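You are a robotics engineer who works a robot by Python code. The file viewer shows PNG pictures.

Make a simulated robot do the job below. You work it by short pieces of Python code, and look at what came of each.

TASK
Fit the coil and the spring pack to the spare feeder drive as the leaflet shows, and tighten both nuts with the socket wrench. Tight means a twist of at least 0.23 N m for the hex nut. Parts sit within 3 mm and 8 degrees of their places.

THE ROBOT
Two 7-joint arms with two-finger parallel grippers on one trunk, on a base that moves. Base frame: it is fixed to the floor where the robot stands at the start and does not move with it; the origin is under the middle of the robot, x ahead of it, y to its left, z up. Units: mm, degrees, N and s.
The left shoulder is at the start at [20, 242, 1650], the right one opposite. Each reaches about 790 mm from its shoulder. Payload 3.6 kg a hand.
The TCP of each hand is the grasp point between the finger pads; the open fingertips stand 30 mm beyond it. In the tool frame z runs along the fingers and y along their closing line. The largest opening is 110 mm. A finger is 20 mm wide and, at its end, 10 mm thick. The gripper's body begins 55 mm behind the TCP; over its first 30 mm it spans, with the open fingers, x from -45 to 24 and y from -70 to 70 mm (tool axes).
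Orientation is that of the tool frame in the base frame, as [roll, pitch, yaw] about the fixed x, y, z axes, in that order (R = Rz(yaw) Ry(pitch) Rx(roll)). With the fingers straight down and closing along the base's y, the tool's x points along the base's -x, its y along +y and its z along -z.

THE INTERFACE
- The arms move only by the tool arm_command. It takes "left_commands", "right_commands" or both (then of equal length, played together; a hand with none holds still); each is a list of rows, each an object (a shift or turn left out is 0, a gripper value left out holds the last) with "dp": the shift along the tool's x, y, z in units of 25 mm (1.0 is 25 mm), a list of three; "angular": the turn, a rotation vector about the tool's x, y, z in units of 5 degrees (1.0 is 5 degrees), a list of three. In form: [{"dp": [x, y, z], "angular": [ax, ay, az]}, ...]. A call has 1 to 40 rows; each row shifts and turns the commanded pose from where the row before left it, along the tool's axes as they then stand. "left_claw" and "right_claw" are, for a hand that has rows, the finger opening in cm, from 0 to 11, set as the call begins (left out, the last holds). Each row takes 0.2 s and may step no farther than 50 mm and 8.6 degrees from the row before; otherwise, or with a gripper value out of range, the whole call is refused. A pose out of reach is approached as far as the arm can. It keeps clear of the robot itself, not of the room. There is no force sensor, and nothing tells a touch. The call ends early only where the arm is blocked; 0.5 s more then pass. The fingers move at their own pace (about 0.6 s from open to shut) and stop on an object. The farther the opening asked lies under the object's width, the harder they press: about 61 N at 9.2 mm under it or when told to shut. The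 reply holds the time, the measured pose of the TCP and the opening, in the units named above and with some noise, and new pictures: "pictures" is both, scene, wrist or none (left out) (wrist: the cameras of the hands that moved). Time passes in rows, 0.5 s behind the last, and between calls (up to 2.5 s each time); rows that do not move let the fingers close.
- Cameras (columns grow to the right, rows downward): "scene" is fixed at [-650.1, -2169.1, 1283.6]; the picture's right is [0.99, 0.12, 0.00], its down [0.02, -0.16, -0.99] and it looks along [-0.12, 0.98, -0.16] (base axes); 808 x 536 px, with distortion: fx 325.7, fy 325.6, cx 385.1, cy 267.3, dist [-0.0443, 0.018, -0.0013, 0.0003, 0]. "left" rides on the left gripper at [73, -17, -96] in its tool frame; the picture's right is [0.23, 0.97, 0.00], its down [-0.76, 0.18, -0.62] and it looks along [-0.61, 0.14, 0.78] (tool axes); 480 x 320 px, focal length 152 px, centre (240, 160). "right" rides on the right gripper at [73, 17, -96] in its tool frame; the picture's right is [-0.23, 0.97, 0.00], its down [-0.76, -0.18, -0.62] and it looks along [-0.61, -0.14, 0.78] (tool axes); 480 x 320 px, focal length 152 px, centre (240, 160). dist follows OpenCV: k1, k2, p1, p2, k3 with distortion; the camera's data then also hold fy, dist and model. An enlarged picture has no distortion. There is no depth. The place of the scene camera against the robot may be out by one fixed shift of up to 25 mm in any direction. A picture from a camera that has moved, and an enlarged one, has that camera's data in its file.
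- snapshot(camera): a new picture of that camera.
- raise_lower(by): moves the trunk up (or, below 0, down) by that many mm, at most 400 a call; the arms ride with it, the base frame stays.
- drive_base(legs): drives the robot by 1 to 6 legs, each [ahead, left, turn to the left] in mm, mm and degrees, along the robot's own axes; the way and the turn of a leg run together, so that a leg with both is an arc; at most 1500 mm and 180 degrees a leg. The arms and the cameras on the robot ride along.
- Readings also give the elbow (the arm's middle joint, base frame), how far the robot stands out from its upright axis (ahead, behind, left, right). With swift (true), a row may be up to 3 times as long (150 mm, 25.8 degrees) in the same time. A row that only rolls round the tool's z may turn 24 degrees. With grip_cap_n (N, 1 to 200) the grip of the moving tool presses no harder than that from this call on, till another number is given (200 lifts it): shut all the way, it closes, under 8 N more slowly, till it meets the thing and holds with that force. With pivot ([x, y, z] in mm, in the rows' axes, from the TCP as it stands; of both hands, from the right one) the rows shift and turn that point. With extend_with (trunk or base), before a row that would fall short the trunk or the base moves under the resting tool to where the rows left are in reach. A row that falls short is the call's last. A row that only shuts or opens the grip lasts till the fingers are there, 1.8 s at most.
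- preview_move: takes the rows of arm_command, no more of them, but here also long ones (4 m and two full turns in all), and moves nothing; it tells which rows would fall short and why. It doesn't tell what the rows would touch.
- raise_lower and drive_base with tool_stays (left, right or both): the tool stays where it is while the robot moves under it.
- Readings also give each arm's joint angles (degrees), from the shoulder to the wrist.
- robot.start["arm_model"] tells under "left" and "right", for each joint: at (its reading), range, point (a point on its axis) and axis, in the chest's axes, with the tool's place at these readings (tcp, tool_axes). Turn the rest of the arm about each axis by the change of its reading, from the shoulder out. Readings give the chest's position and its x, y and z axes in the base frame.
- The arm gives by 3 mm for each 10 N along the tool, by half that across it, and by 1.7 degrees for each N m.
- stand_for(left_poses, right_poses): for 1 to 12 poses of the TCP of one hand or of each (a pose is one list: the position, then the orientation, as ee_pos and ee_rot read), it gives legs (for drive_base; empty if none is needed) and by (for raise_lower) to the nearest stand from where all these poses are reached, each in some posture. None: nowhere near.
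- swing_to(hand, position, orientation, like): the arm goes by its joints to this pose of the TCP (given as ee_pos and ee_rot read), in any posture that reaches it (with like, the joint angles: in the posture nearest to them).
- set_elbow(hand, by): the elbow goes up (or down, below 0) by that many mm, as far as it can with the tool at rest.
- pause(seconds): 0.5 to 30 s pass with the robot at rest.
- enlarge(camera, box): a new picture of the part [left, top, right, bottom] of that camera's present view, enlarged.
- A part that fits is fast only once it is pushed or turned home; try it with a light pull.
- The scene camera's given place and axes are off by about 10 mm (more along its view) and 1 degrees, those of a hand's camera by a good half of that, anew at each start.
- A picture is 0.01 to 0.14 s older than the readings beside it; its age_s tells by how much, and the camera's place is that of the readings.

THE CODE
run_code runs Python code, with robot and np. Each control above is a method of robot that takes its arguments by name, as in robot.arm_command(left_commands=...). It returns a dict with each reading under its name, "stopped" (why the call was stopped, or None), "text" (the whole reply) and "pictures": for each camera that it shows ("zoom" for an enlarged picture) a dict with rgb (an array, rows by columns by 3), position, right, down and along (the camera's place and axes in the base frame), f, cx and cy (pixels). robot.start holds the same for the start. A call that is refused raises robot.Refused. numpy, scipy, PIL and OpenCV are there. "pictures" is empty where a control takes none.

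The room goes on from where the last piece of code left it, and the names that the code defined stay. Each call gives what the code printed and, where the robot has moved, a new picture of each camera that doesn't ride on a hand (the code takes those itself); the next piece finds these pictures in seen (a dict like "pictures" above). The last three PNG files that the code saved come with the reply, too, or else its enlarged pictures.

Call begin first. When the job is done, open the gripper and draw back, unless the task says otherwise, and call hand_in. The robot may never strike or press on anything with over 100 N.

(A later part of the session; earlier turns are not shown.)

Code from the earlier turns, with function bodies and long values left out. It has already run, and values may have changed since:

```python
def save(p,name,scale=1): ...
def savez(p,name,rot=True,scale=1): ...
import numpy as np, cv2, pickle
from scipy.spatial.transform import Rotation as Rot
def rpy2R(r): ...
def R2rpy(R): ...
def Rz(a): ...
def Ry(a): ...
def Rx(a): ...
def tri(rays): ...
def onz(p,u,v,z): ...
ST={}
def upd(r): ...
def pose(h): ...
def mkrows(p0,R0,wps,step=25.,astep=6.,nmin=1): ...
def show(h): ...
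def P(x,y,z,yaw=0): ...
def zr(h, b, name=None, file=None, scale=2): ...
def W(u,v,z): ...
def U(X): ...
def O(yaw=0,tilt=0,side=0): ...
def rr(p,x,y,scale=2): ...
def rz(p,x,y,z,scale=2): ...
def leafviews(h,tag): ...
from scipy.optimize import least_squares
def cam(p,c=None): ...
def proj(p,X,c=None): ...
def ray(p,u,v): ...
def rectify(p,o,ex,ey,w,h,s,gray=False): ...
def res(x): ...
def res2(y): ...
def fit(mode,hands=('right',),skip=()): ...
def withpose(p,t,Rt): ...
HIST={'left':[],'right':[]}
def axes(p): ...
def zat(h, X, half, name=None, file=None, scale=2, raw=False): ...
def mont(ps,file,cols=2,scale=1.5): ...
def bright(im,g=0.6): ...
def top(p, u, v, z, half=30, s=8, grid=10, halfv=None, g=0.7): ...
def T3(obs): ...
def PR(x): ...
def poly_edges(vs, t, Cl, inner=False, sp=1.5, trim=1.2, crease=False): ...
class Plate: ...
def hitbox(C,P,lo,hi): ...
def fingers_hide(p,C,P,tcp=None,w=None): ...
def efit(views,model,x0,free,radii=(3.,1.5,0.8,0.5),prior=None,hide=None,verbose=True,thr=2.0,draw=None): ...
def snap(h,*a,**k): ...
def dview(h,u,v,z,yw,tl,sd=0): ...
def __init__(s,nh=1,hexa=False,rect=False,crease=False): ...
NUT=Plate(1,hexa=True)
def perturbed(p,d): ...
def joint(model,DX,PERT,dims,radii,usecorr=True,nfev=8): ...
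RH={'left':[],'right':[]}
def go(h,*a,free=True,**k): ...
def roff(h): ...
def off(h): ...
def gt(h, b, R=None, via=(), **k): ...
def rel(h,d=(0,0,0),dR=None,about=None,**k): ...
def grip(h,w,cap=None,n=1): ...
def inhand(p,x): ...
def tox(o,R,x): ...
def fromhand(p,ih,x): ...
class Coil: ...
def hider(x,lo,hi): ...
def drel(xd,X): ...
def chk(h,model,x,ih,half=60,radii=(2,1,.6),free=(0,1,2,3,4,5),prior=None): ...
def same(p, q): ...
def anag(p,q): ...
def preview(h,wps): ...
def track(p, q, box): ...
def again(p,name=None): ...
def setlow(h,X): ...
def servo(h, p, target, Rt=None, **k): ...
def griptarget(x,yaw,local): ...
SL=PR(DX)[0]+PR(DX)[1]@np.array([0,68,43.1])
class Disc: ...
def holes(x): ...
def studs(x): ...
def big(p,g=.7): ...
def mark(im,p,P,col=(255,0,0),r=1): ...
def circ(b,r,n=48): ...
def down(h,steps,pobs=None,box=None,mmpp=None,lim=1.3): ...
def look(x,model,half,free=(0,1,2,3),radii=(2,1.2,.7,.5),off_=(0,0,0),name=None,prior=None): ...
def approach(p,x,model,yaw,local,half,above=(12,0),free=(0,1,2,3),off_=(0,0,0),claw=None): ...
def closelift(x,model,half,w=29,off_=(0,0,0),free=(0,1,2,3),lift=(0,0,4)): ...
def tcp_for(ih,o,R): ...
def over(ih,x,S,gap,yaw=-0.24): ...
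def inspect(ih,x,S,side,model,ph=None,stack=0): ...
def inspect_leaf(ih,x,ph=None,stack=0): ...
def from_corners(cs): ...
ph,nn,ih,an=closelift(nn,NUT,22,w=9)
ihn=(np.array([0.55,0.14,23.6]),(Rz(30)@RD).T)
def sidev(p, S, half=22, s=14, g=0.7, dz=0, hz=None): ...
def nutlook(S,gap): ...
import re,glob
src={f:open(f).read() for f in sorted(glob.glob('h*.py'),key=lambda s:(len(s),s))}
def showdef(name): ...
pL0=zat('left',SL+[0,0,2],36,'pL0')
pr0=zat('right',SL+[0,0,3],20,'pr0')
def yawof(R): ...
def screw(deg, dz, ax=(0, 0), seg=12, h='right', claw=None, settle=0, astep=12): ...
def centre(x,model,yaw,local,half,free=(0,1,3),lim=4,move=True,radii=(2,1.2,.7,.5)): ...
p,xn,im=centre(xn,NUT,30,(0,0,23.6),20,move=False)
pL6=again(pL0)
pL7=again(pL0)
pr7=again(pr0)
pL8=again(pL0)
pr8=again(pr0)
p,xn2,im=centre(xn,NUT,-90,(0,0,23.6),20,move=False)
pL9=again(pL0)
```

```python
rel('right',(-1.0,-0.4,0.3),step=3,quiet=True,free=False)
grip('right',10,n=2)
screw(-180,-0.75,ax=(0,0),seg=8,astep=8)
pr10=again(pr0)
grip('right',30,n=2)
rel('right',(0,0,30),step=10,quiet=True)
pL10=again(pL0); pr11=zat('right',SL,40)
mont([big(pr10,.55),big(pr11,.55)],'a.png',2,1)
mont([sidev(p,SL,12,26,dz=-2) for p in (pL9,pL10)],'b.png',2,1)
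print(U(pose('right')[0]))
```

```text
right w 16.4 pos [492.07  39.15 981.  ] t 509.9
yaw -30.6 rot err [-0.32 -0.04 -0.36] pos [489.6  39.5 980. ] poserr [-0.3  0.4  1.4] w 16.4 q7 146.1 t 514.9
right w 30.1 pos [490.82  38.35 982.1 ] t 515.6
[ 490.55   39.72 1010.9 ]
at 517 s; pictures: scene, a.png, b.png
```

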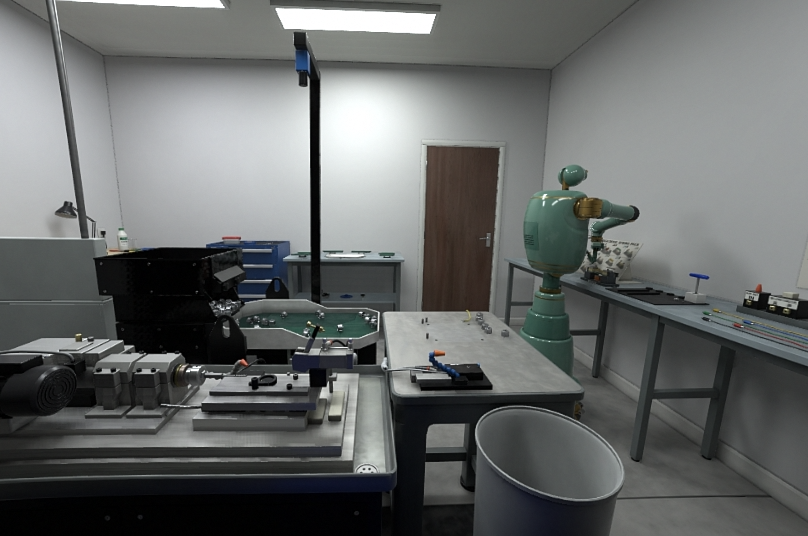

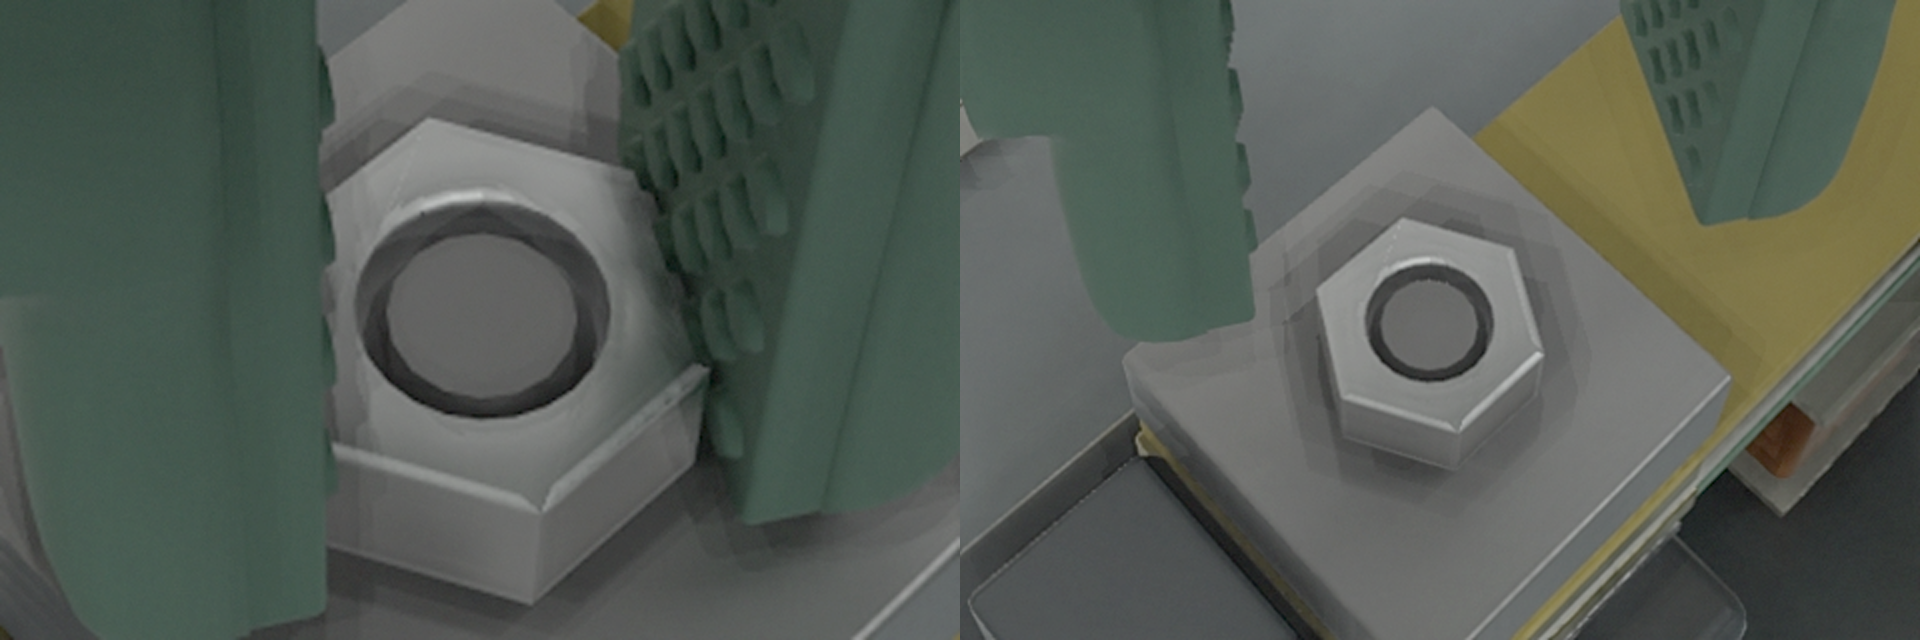

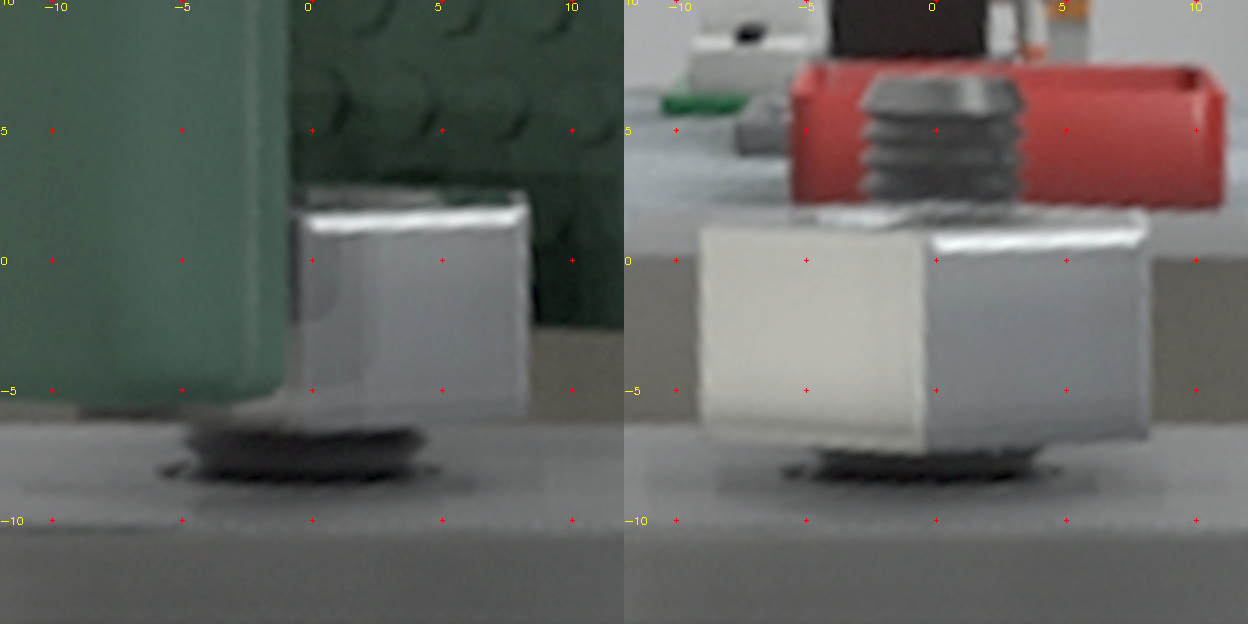

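```python
gt('right',(490,-20,1012),O(0),claw=25,quiet=True)
t=pose('right')[0]
pa=zat('left',t+[0,0,70],190); 
def sideg(p,S,half,s,hz,dz,st=20,g=.7):
    C=cam(p)[0]; d=S-C; d[2]=0; d/=np.linalg.norm(d); ex=np.array([d[1],-d[0],0]); ez=np.array([0,0,1.])
    im,m=rectify(p,S-ex*half+ez*(hz+dz),ex,-ez,2*half,2*hz,s); im=bright(im,g).copy()
    for a in range(-int(half//st)*st,int(half)+1,st):
        x=int(round((a+half)*s)); cv2.putText(im,'%d'%a,(x-8,10),0,.35,(255,255,0),1)
        for z in range(int(np.ceil((dz-hz)/st))*st,int(dz+hz)+1,st):
            y=int(round((hz+dz-z)*s)); cv2.drawMarker(im,(x,y),(255,0,0),cv2.MARKER_CROSS,5,1)
            if a==0: cv2.putText(im,'%d'%z,(0,y+4),0,.35,(255,255,0),1)
    return im
ia=sideg(pa,t,125,3.5,120,80)
gt('right',(490,-20,1012),O(90),quiet=True)
t=pose('right')[0]
pb=zat('left',t+[0,0,70],190); ib=sideg(pb,t,125,3.5,120,80)
mont([ia,ib],'a.png',2,1)
```

```text
at 522 s; pictures: scene, a.png
```

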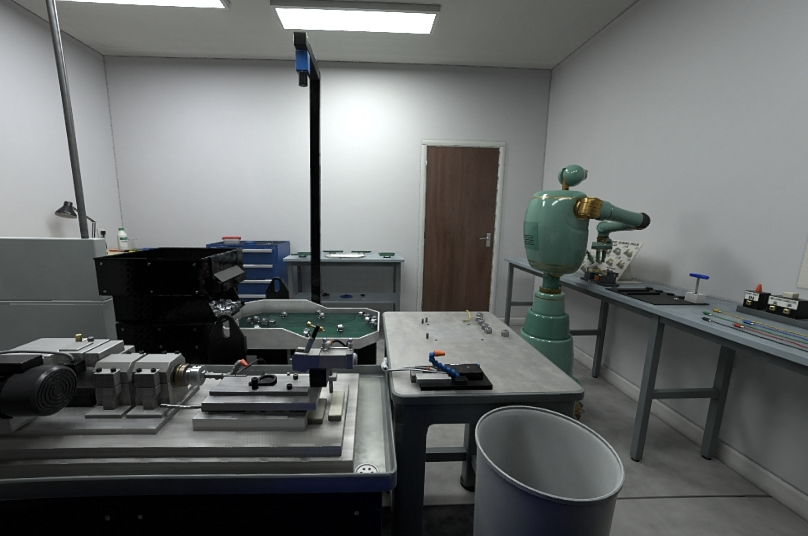

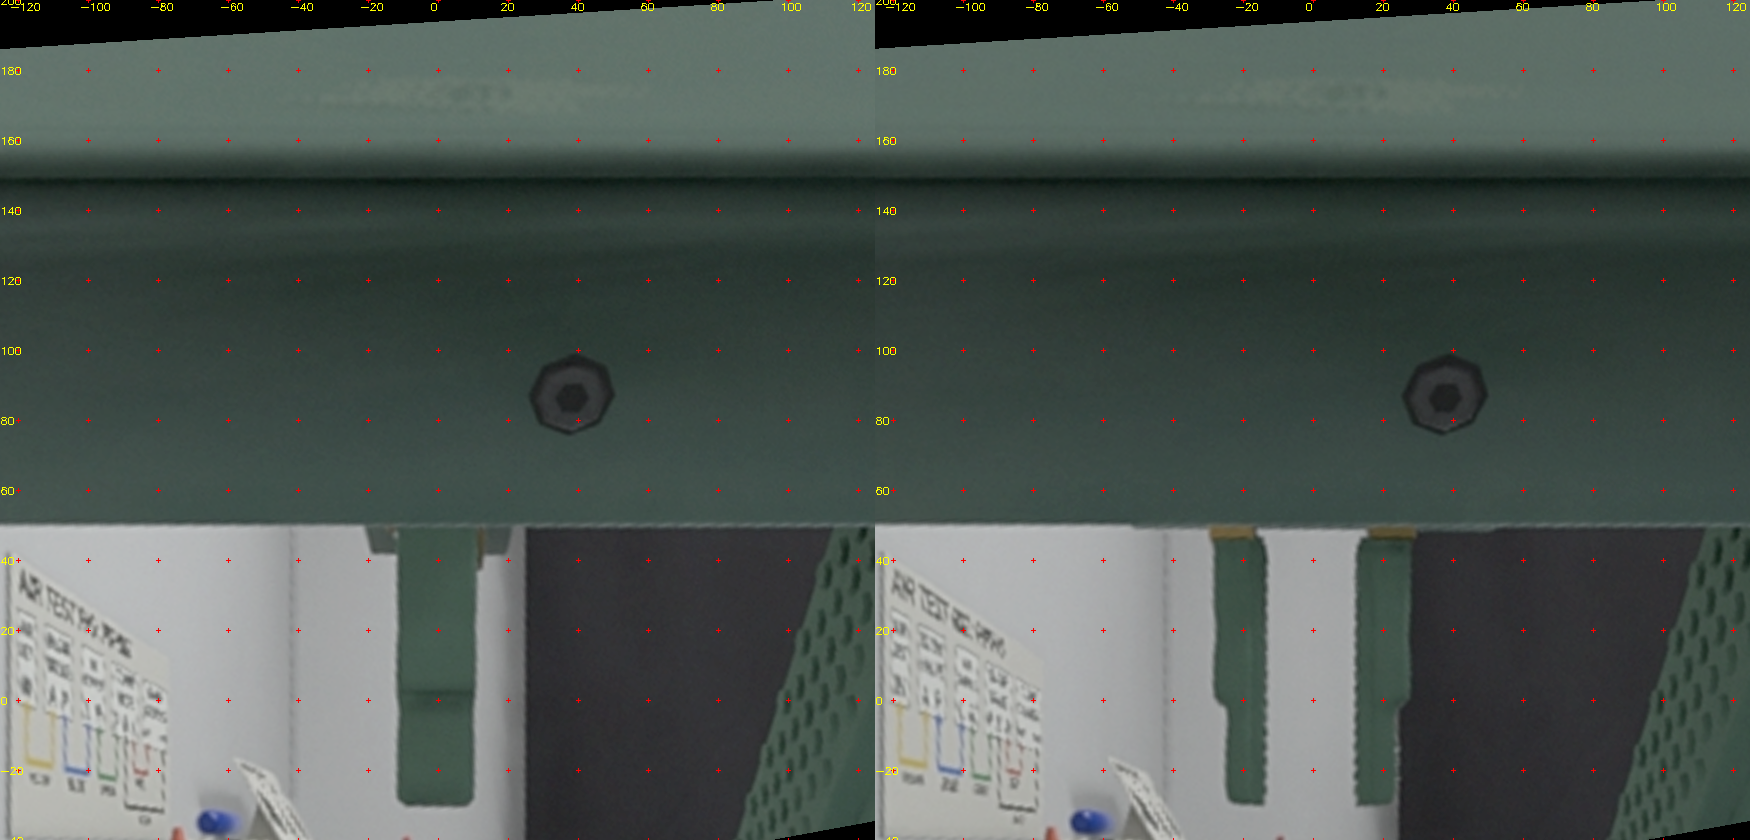

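```python
print(preview('left',[(W(490,175,1130),O(-90,50))]))
gt('right',(490,-60,1012),O(90),quiet=True)
gt('left',(490,175,1130),O(-90,50))
t=pose('right')[0]
pb=zat('left',t+[0,0,70],190); ib=sideg(pb,t,125,3.5,120,80)
gt('right',(490,-60,1012),O(0),quiet=True)
t=pose('right')[0]
pa=zat('left',t+[0,0,70],190); ia=sideg(pa,t,125,3.5,120,80)
mont([ia,ib],'a.png',2,1)
```

```text
every row is in reach
None
left at [ 452.3  255.6 1129.9] [180.0, 49.9, 99.9] err [ 1.05 -1.13  0.41] [ 0.07  0.14 -0.21] w 110.2 q [31.7, 76.3, -34.4, 118.0, 142.2, -76.4, -43.3]
at 528 s; pictures: scene, a.png
```

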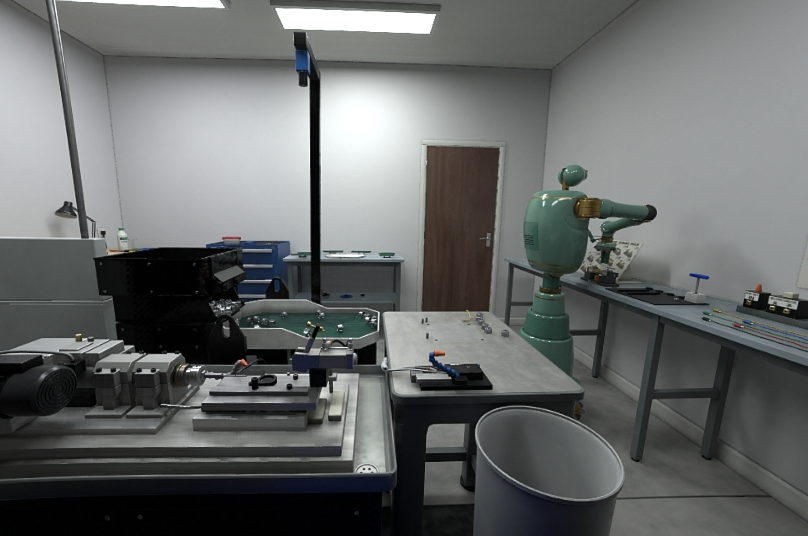

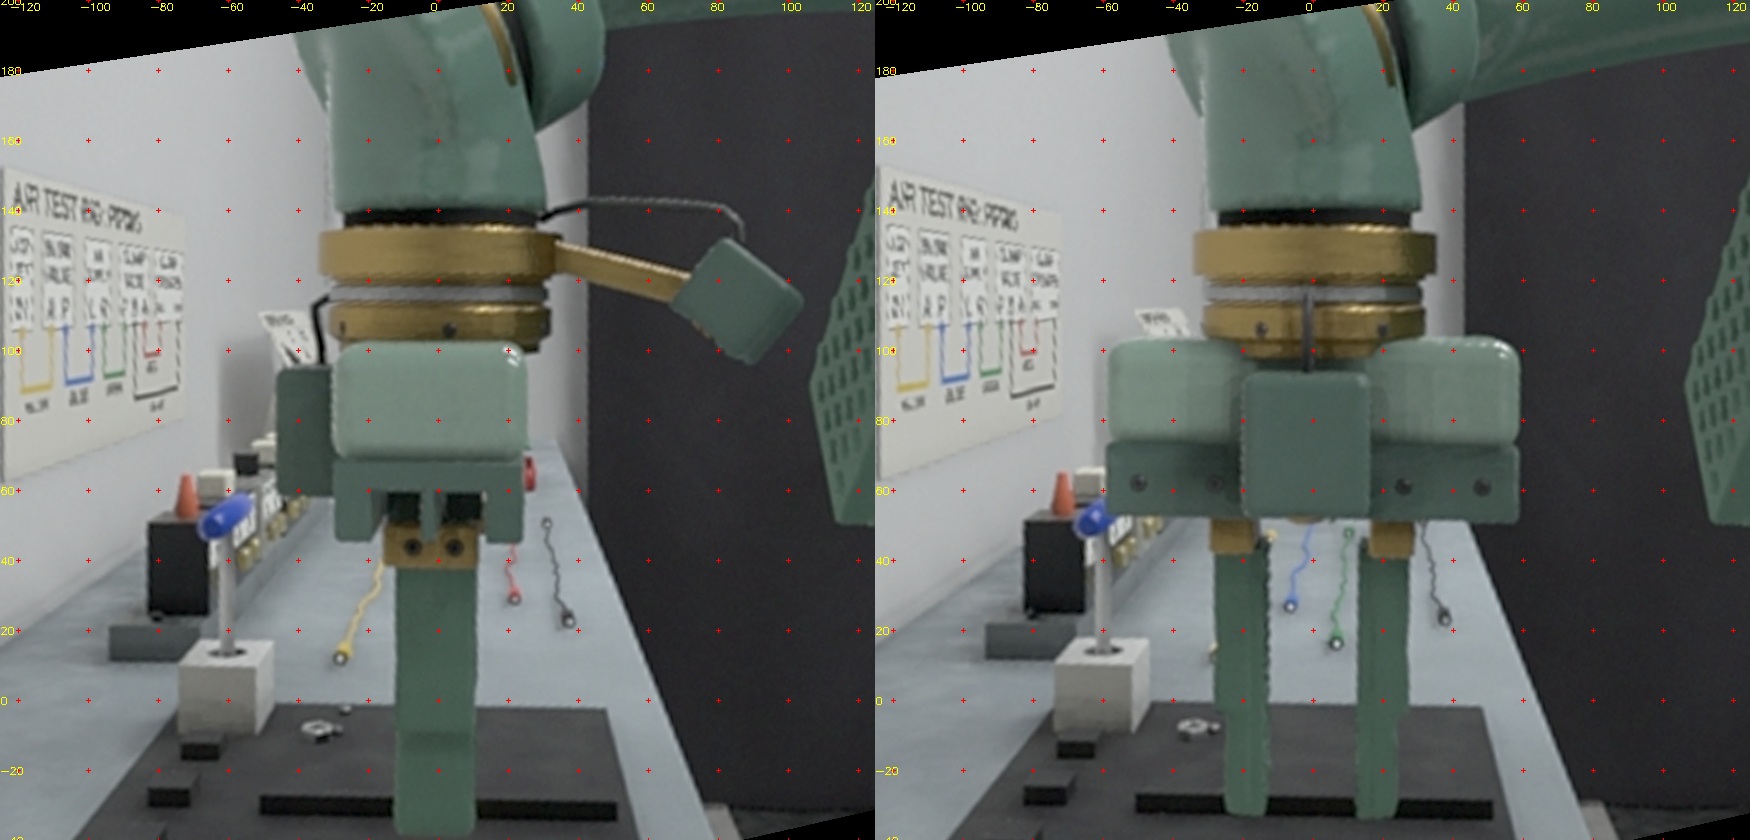

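```python
print(preview('right',[(W(540,-483,1012),O(0)),(W(560,-483,930),O(0)),(W(584,-483,887),O(0))]))
gt('right',(540,-483,1012),O(0),claw=25)
pw1=zat('right',W(648,-518,960),90,'pw1'); pn=zat('right',W(584,-483,864),30)
gt('right',(560,-483,930),O(0))
pw2=snap('right','pw2'); pn2=zat('right',W(584,-483,864),30)
mont([big(pw1,.6),big(pn,.6),big(pw2,.6),big(pn2,.6)],'a.png',2,1)
```

```text
every row is in reach
None
right at [ 613.6 -383.6 1017.9] [-179.8, 0.3, -170.3] err [-2.27 -3.77  5.66] [-0.15 -0.2  -0.35] w 25.1 q [90.2, 72.1, -107.1, 104.7, 107.7, -84.0, 58.4]
right at [ 634.  -379.3  933.6] [-179.8, 0.2, -170.3] err [-1.68 -2.95  3.63] [-0.17 -0.1  -0.35] w 25.1 q [80.5, 63.0, -109.8, 91.5, 101.3, -69.6, 51.2]
at 533 s; pictures: scene, a.png
```

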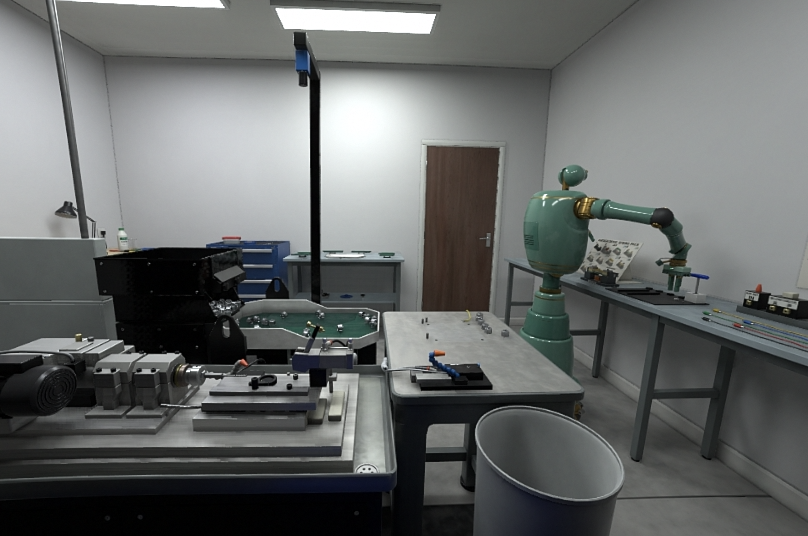

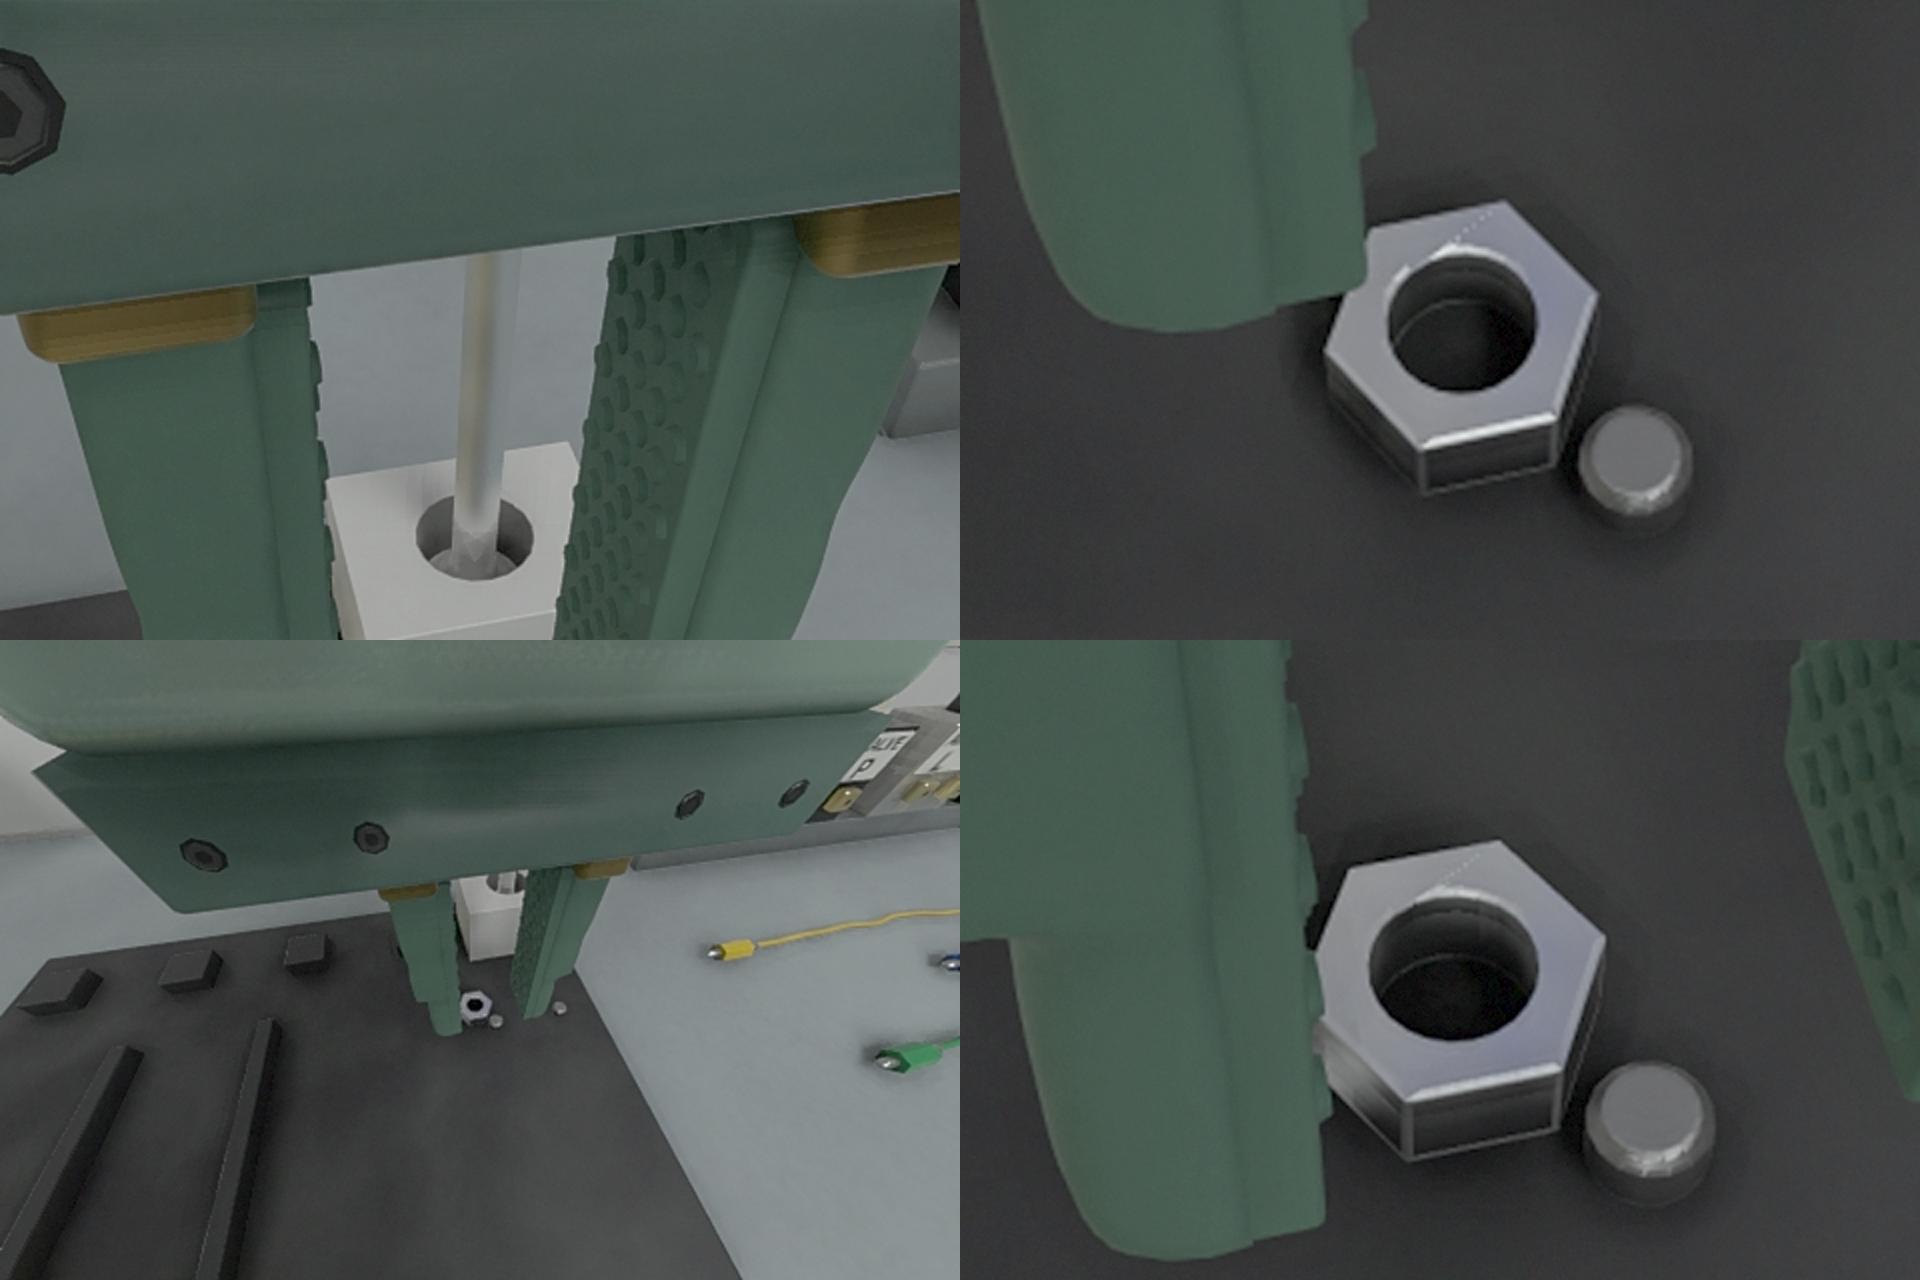

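```python
x2=np.array([584,-483,864,0,0,0,17.15,17.2,8,10.55,0.]); d=[]
for yw in (0,30):
    x2[3]=yw; d=[]
    y=efit([pn,pn2],NUT,x2,(0,1,2,3),radii=(3,2,1.2,.7,.5),draw=d)
    if yw==0: y0,d0=y,d
mont(d0+d,'a.png',2,1)
print(U(T3([pn,pn2],[(1638-960,448),(1650-960,1108-640)])) if False else '')
showdef('T3'); showdef('rz'); showdef('rr'); showdef('tri')
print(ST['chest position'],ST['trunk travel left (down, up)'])
```

```text
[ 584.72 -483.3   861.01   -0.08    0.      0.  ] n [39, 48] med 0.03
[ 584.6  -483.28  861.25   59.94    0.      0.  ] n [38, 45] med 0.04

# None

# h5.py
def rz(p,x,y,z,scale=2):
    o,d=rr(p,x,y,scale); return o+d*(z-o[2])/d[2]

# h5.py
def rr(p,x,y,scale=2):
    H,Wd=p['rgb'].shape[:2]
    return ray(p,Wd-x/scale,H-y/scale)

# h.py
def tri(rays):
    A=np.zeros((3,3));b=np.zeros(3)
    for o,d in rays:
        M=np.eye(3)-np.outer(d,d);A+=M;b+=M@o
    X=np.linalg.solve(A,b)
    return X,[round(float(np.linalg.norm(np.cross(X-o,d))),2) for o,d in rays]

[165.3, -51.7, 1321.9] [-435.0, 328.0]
at 533 s; pictures: a.png
```

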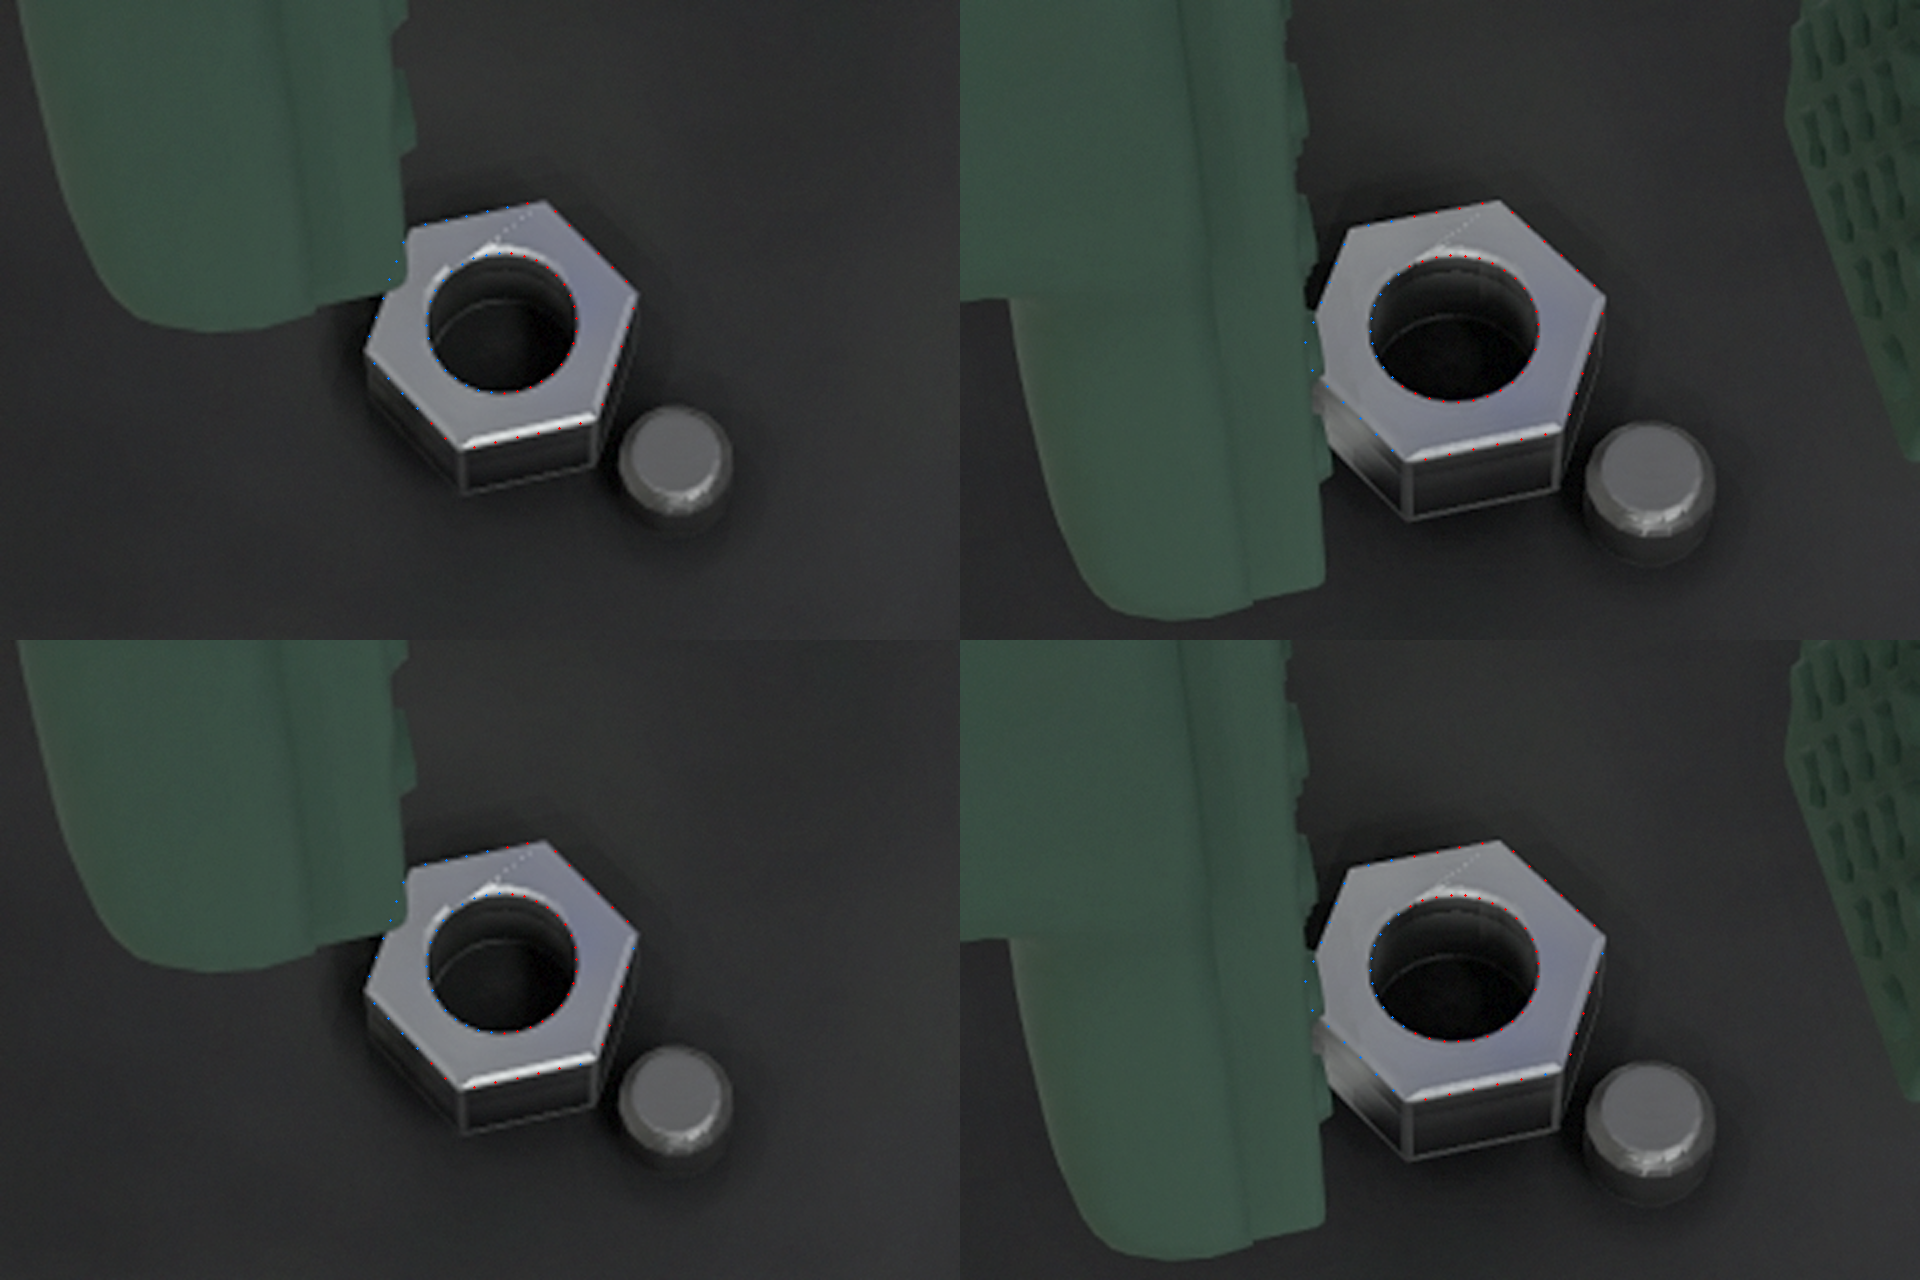

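```python
print(preview('right',[(W(560,-483,1050),O(0)),(W(640,-518,1050),O(0)),(W(648,-518,1050),O(90)),(W(648,-518,1120),O(90))]))
print(preview('right',[(W(560,-483,1050),O(0)),(W(640,-518,1050),O(0)),(W(648,-518,1050),O(-90)),(W(648,-518,1120),O(-90))]))
gt('right',(640,-518,1050),O(0),via=[((560,-483,1050),O(0))],claw=110,settle=2)
pw1=zat('right',W(648,-518,960),90,'pw1')
print(U(pw1['tcp'][0]),U(pose('right')[0]))
savez(pw1,'a.png')
```

```text
every row is in reach
None
every row is in reach
None
right at [ 718.9 -400.  1056. ] [-179.8, 0.3, -170.3] err [-1.67 -3.04  6.17] [-0.15 -0.2  -0.35] w 110.0 q [92.3, 58.2, -103.4, 75.6, 119.8, -90.8, 44.2]
[ 639.37 -518.01 1052.59] [ 638.52 -518.76 1056.  ]
at 536 s; pictures: scene, a.png
```

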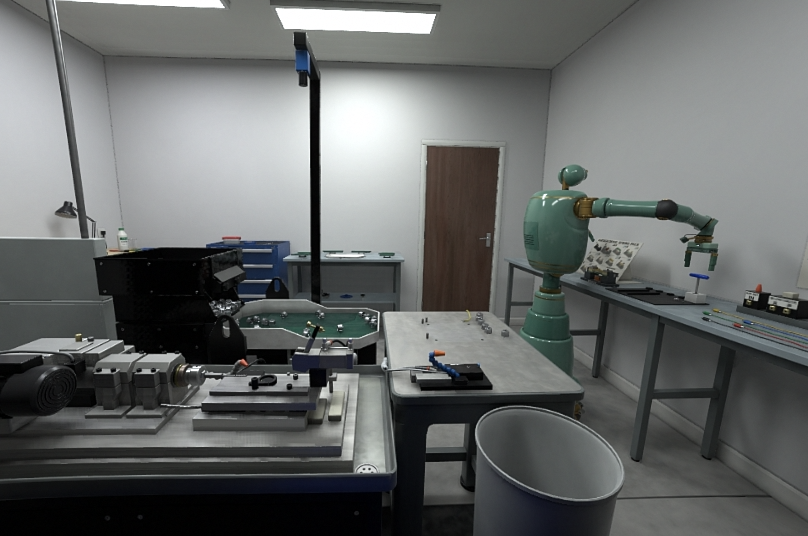

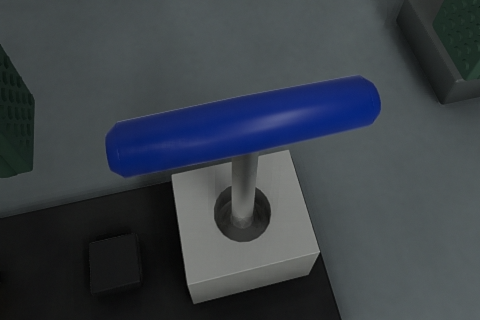

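```python
showdef('PR'); showdef('tox'); showdef('fingers_hide'); 
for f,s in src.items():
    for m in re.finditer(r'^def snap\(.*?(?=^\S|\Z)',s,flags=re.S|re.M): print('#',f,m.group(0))
HIST['right']=HIST['right'][-3:]
rel('right',(2,0,0),quiet=True); rel('right',(-2,0,0),quiet=True)
print(np.array(HIST['right']))
HIST['right']=HIST['right'][-3:]
pw1=zat('right',W(648,-518,960),90,'pw1')
gt('right',(648,-518,1050),O(90),settle=2)
pw2=zat('right',W(648,-518,960),90,'pw2')
gt('right',(648,-518,1050),O(45),settle=2)
pw3=zat('right',W(648,-518,960),90,'pw3')
mont([big(p,.6) for p in (pw1,pw2,pw3)],'a.png',2,1)
```

```text
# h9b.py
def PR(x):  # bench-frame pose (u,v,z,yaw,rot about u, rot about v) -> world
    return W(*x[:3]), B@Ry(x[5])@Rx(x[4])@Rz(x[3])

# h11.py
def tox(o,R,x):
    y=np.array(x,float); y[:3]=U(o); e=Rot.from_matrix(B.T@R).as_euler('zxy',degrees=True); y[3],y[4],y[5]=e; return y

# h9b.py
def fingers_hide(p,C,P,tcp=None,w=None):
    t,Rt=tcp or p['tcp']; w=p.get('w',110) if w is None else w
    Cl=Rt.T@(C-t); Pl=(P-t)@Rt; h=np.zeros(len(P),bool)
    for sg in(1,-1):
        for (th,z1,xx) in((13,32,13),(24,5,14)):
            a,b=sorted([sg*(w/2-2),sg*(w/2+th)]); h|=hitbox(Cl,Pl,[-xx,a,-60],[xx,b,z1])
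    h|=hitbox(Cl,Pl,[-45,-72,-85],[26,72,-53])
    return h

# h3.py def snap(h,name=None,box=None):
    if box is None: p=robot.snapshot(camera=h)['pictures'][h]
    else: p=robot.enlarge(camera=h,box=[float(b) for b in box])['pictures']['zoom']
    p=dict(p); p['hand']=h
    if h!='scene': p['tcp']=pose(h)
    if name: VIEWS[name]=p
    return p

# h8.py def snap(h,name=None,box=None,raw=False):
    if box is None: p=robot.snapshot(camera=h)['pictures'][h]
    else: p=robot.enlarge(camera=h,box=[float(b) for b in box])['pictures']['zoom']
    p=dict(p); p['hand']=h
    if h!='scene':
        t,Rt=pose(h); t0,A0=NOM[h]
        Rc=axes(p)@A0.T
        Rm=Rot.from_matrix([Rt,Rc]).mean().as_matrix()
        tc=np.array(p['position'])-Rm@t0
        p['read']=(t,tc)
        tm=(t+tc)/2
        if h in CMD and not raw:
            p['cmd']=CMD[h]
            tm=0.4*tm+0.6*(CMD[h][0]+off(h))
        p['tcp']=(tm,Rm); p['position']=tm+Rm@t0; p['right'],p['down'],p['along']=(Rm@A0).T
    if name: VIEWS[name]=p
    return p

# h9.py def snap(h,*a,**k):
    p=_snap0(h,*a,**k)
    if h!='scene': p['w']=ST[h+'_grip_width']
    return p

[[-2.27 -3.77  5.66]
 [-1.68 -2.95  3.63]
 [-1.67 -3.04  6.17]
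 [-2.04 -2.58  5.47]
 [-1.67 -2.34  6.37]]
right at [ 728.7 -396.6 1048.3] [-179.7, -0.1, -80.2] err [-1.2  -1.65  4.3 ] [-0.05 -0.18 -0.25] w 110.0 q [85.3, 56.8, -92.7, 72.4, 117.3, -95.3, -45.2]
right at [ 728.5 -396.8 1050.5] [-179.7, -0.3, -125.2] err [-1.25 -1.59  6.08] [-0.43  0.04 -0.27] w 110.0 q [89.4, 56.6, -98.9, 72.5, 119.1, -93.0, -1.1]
at 543 s; pictures: scene, a.png
```

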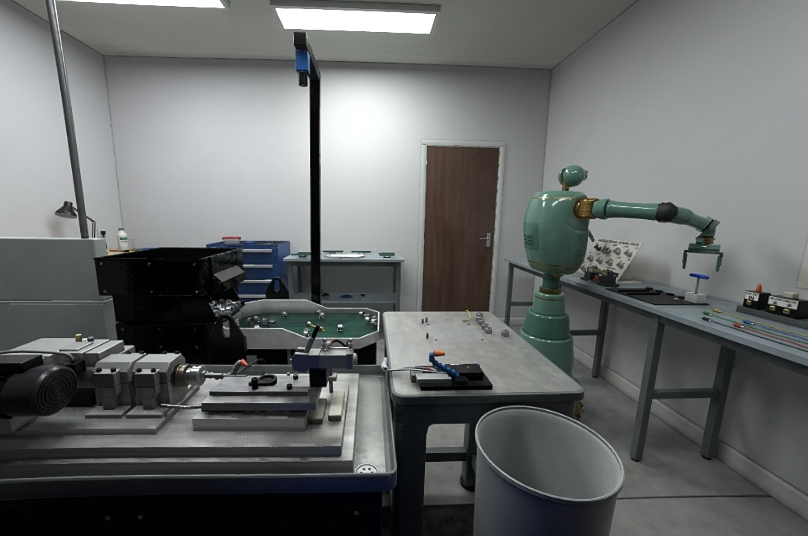

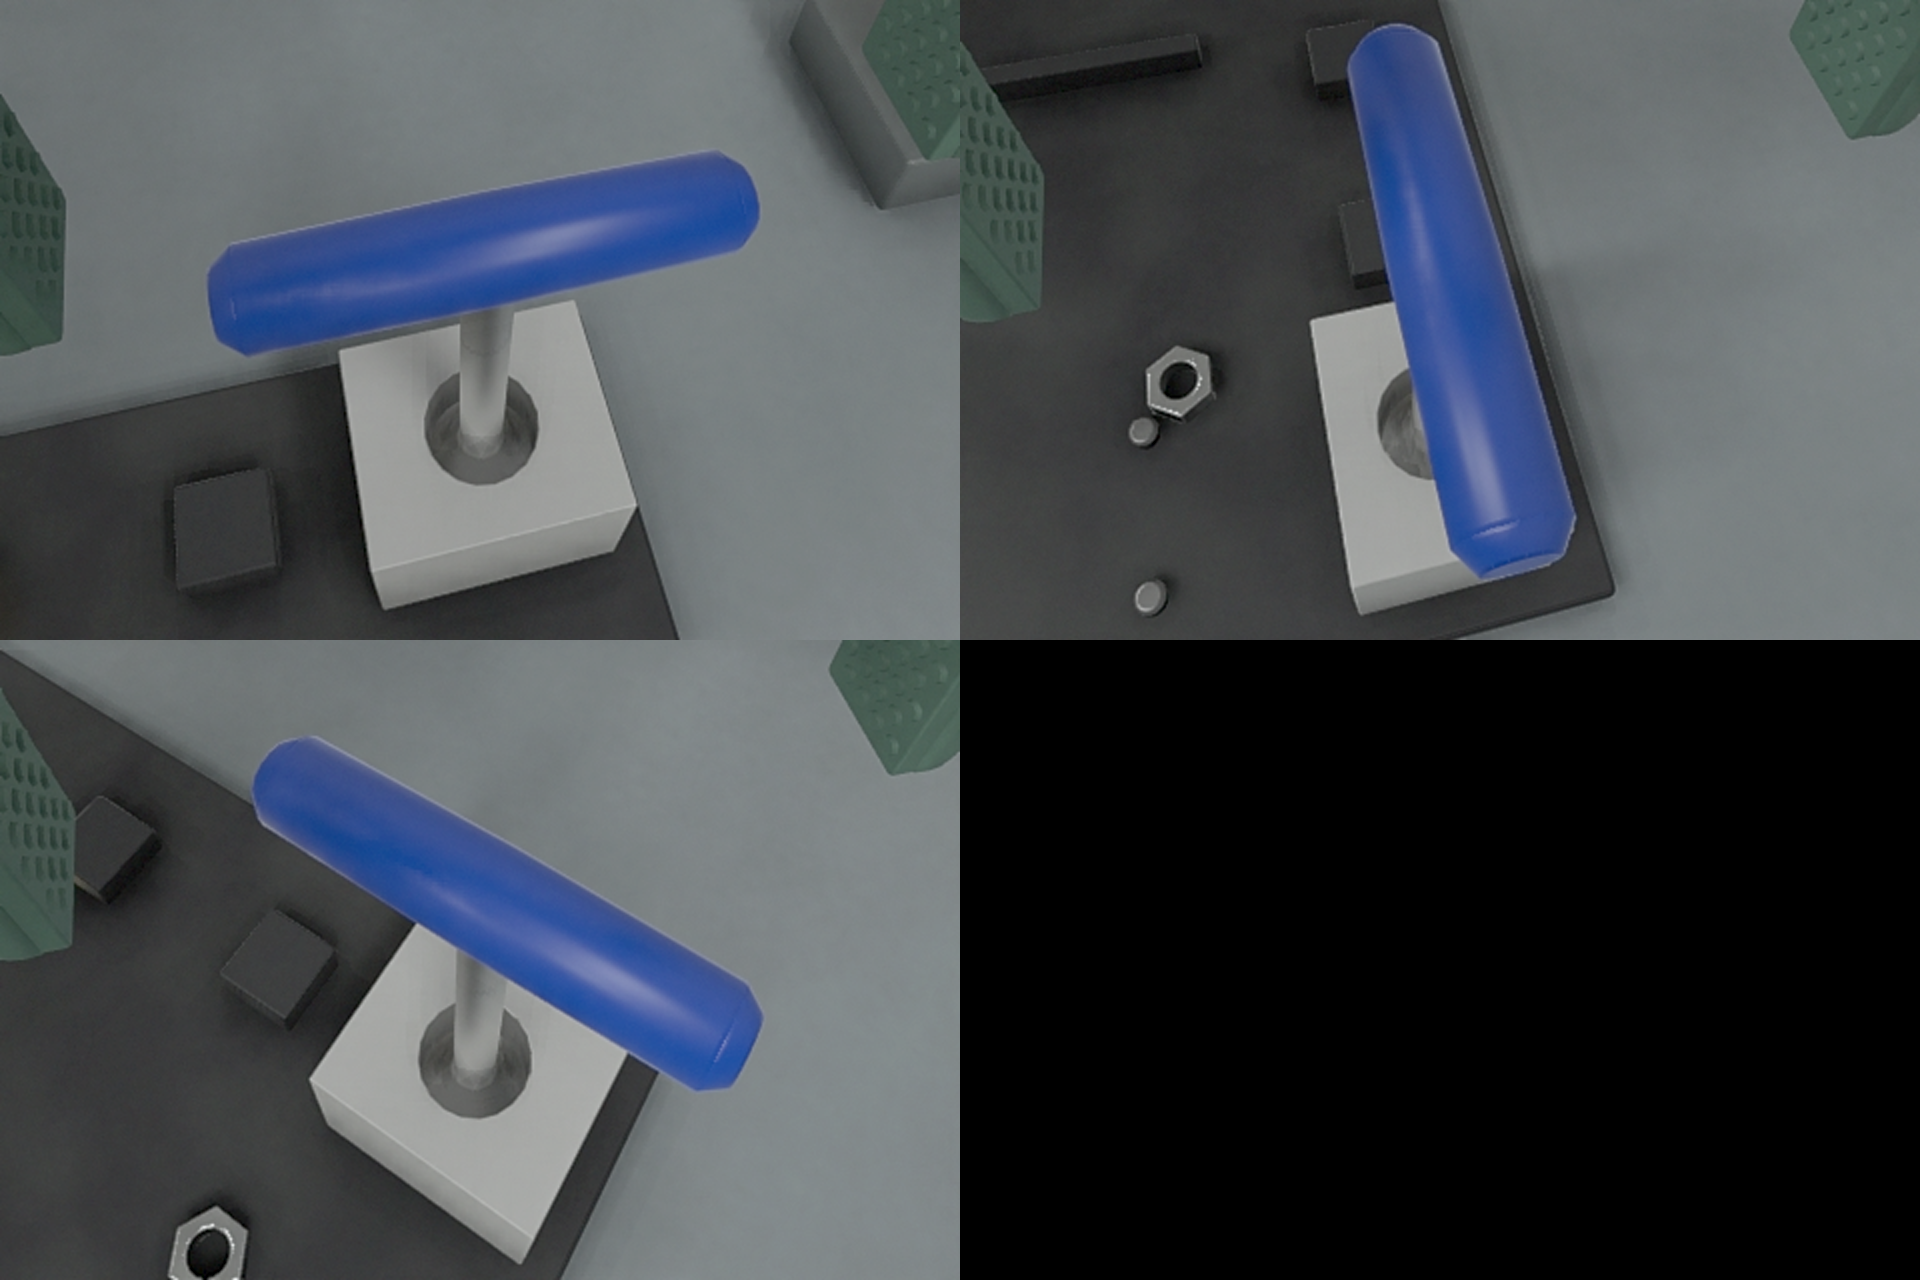

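```python
open('h23.py','w').write('''
from scipy.spatial import ConvexHull
def bluec(p):
    im=p['rgb'].astype(np.float32); s=(im[...,2]-(im[...,0]+im[...,1])/2)/(im.sum(2)/3+8)
    s=cv2.resize(s,None,fx=3,fy=3,interpolation=cv2.INTER_CUBIC)
    m=(s>0.36).astype(np.uint8); cs,_=cv2.findContours(m,cv2.RETR_EXTERNAL,cv2.CHAIN_APPROX_NONE)
    c=np.concatenate([k[:,0] for k in cs if len(k)>150]).astype(float); c=(c+0.5)/3
    H,Wd=im.shape[:2]; ok=(c[:,0]>2)&(c[:,0]<Wd-2)&(c[:,1]>2)&(c[:,1]<H-2)
    return c[ok][::6]
def hpts(x,n=48):
    o,R=PR(x); a=np.linspace(0,2*np.pi,n,endpoint=False); P=[]
    for r,y in((x[6],x[7]),(x[6],-x[7]),(x[8],x[9]),(x[8],-x[9])):
        P.append(np.c_[r*np.cos(a),np.full(n,y),r*np.sin(a)])
    return np.concatenate(P)@R.T+o
def hres(p,c,x):
    uv=proj(p,hpts(x)); E=ConvexHull(uv).equations; C,A,f=cam(p)
    return (c@E[:,:2].T+E[:,2]).max(1)/(f/((PR(x)[0]-C)@A[:,2]))
def hfit(ps,x,free,prior=None,extra=None):
    cs=[bluec(p) for p in ps]; x=np.array(x,float); x0=x.copy(); free=list(free)
    def f(y):
        xx=x.copy(); xx[free]=y; out=[hres(p,c,xx) for p,c in zip(ps,cs)]
        if prior: out.append(np.array([(xx[k]-x0[k])/sg for k,sg in prior.items()]))
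        if extra: out.append(extra(xx))
        return np.concatenate(out)
    for sc in(3,1,.3):
        s=least_squares(f,x[free],loss='cauchy',f_scale=sc,max_nfev=30); x[free]=s.x
    print(x.round(2),'med %.2f'%np.median(abs(s.fun))); return x
def hdraw(p,x,L=(0,130)):
    im=big(p,.6); P=hpts(x); mark(im,p,P,(255,0,0)); o,R=PR(x)
    mark(im,p,np.array([o-R[:,2]*s for s in range(L[0],L[1],4)]),(0,255,0)); return im
''')
exec(open('h23.py').read())
xw=hfit([pw1,pw2,pw3],[649,-518,988,0,0,0,9,42,6,45],(0,1,2,3,4,6,7,8,9))
# holder hole
print('hole',[U(rz(p,*c,901)).round(1) for p,c in((pw1,(481,427)),(pw3,(475,1058-640)))])
print('corners',[U(rz(pw1,*c,901)).round(1) for c in((340,351),(574,301),(636,505),(372,571))])
print(U(tri([rr(pw1,340,351),rr(pw2,1310-960,321)][:0]+[rr(pw1,372,571),rr(pw2,1310-960,321),rr(pw3,310,1079-640)])[0]), U(tri([rr(pw1,636,505),rr(pw2,1352-960,588),rr(pw3,527,1238-640)])[0]))
mont([hdraw(p,xw) for p in (pw1,pw2,pw3)],'a.png',2,1)
```

```text
[ 647.24 -519.25  989.45    0.24    0.8     0.      9.08   40.23    5.86   44.78] med 0.17
hole [array([ 646.5, -518.9,  901. ]), array([ 647. , -519.3,  901. ])]
corners [array([ 671.7, -489.8,  901. ]), array([ 671.2, -548.8,  901. ]), array([ 622.3, -548.5,  901. ]), array([ 622.6, -489.4,  901. ])]
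[ 622.7  -489.44  900.5 ] [ 622.33 -548.42  899.83]
at 543 s; pictures: a.png
```

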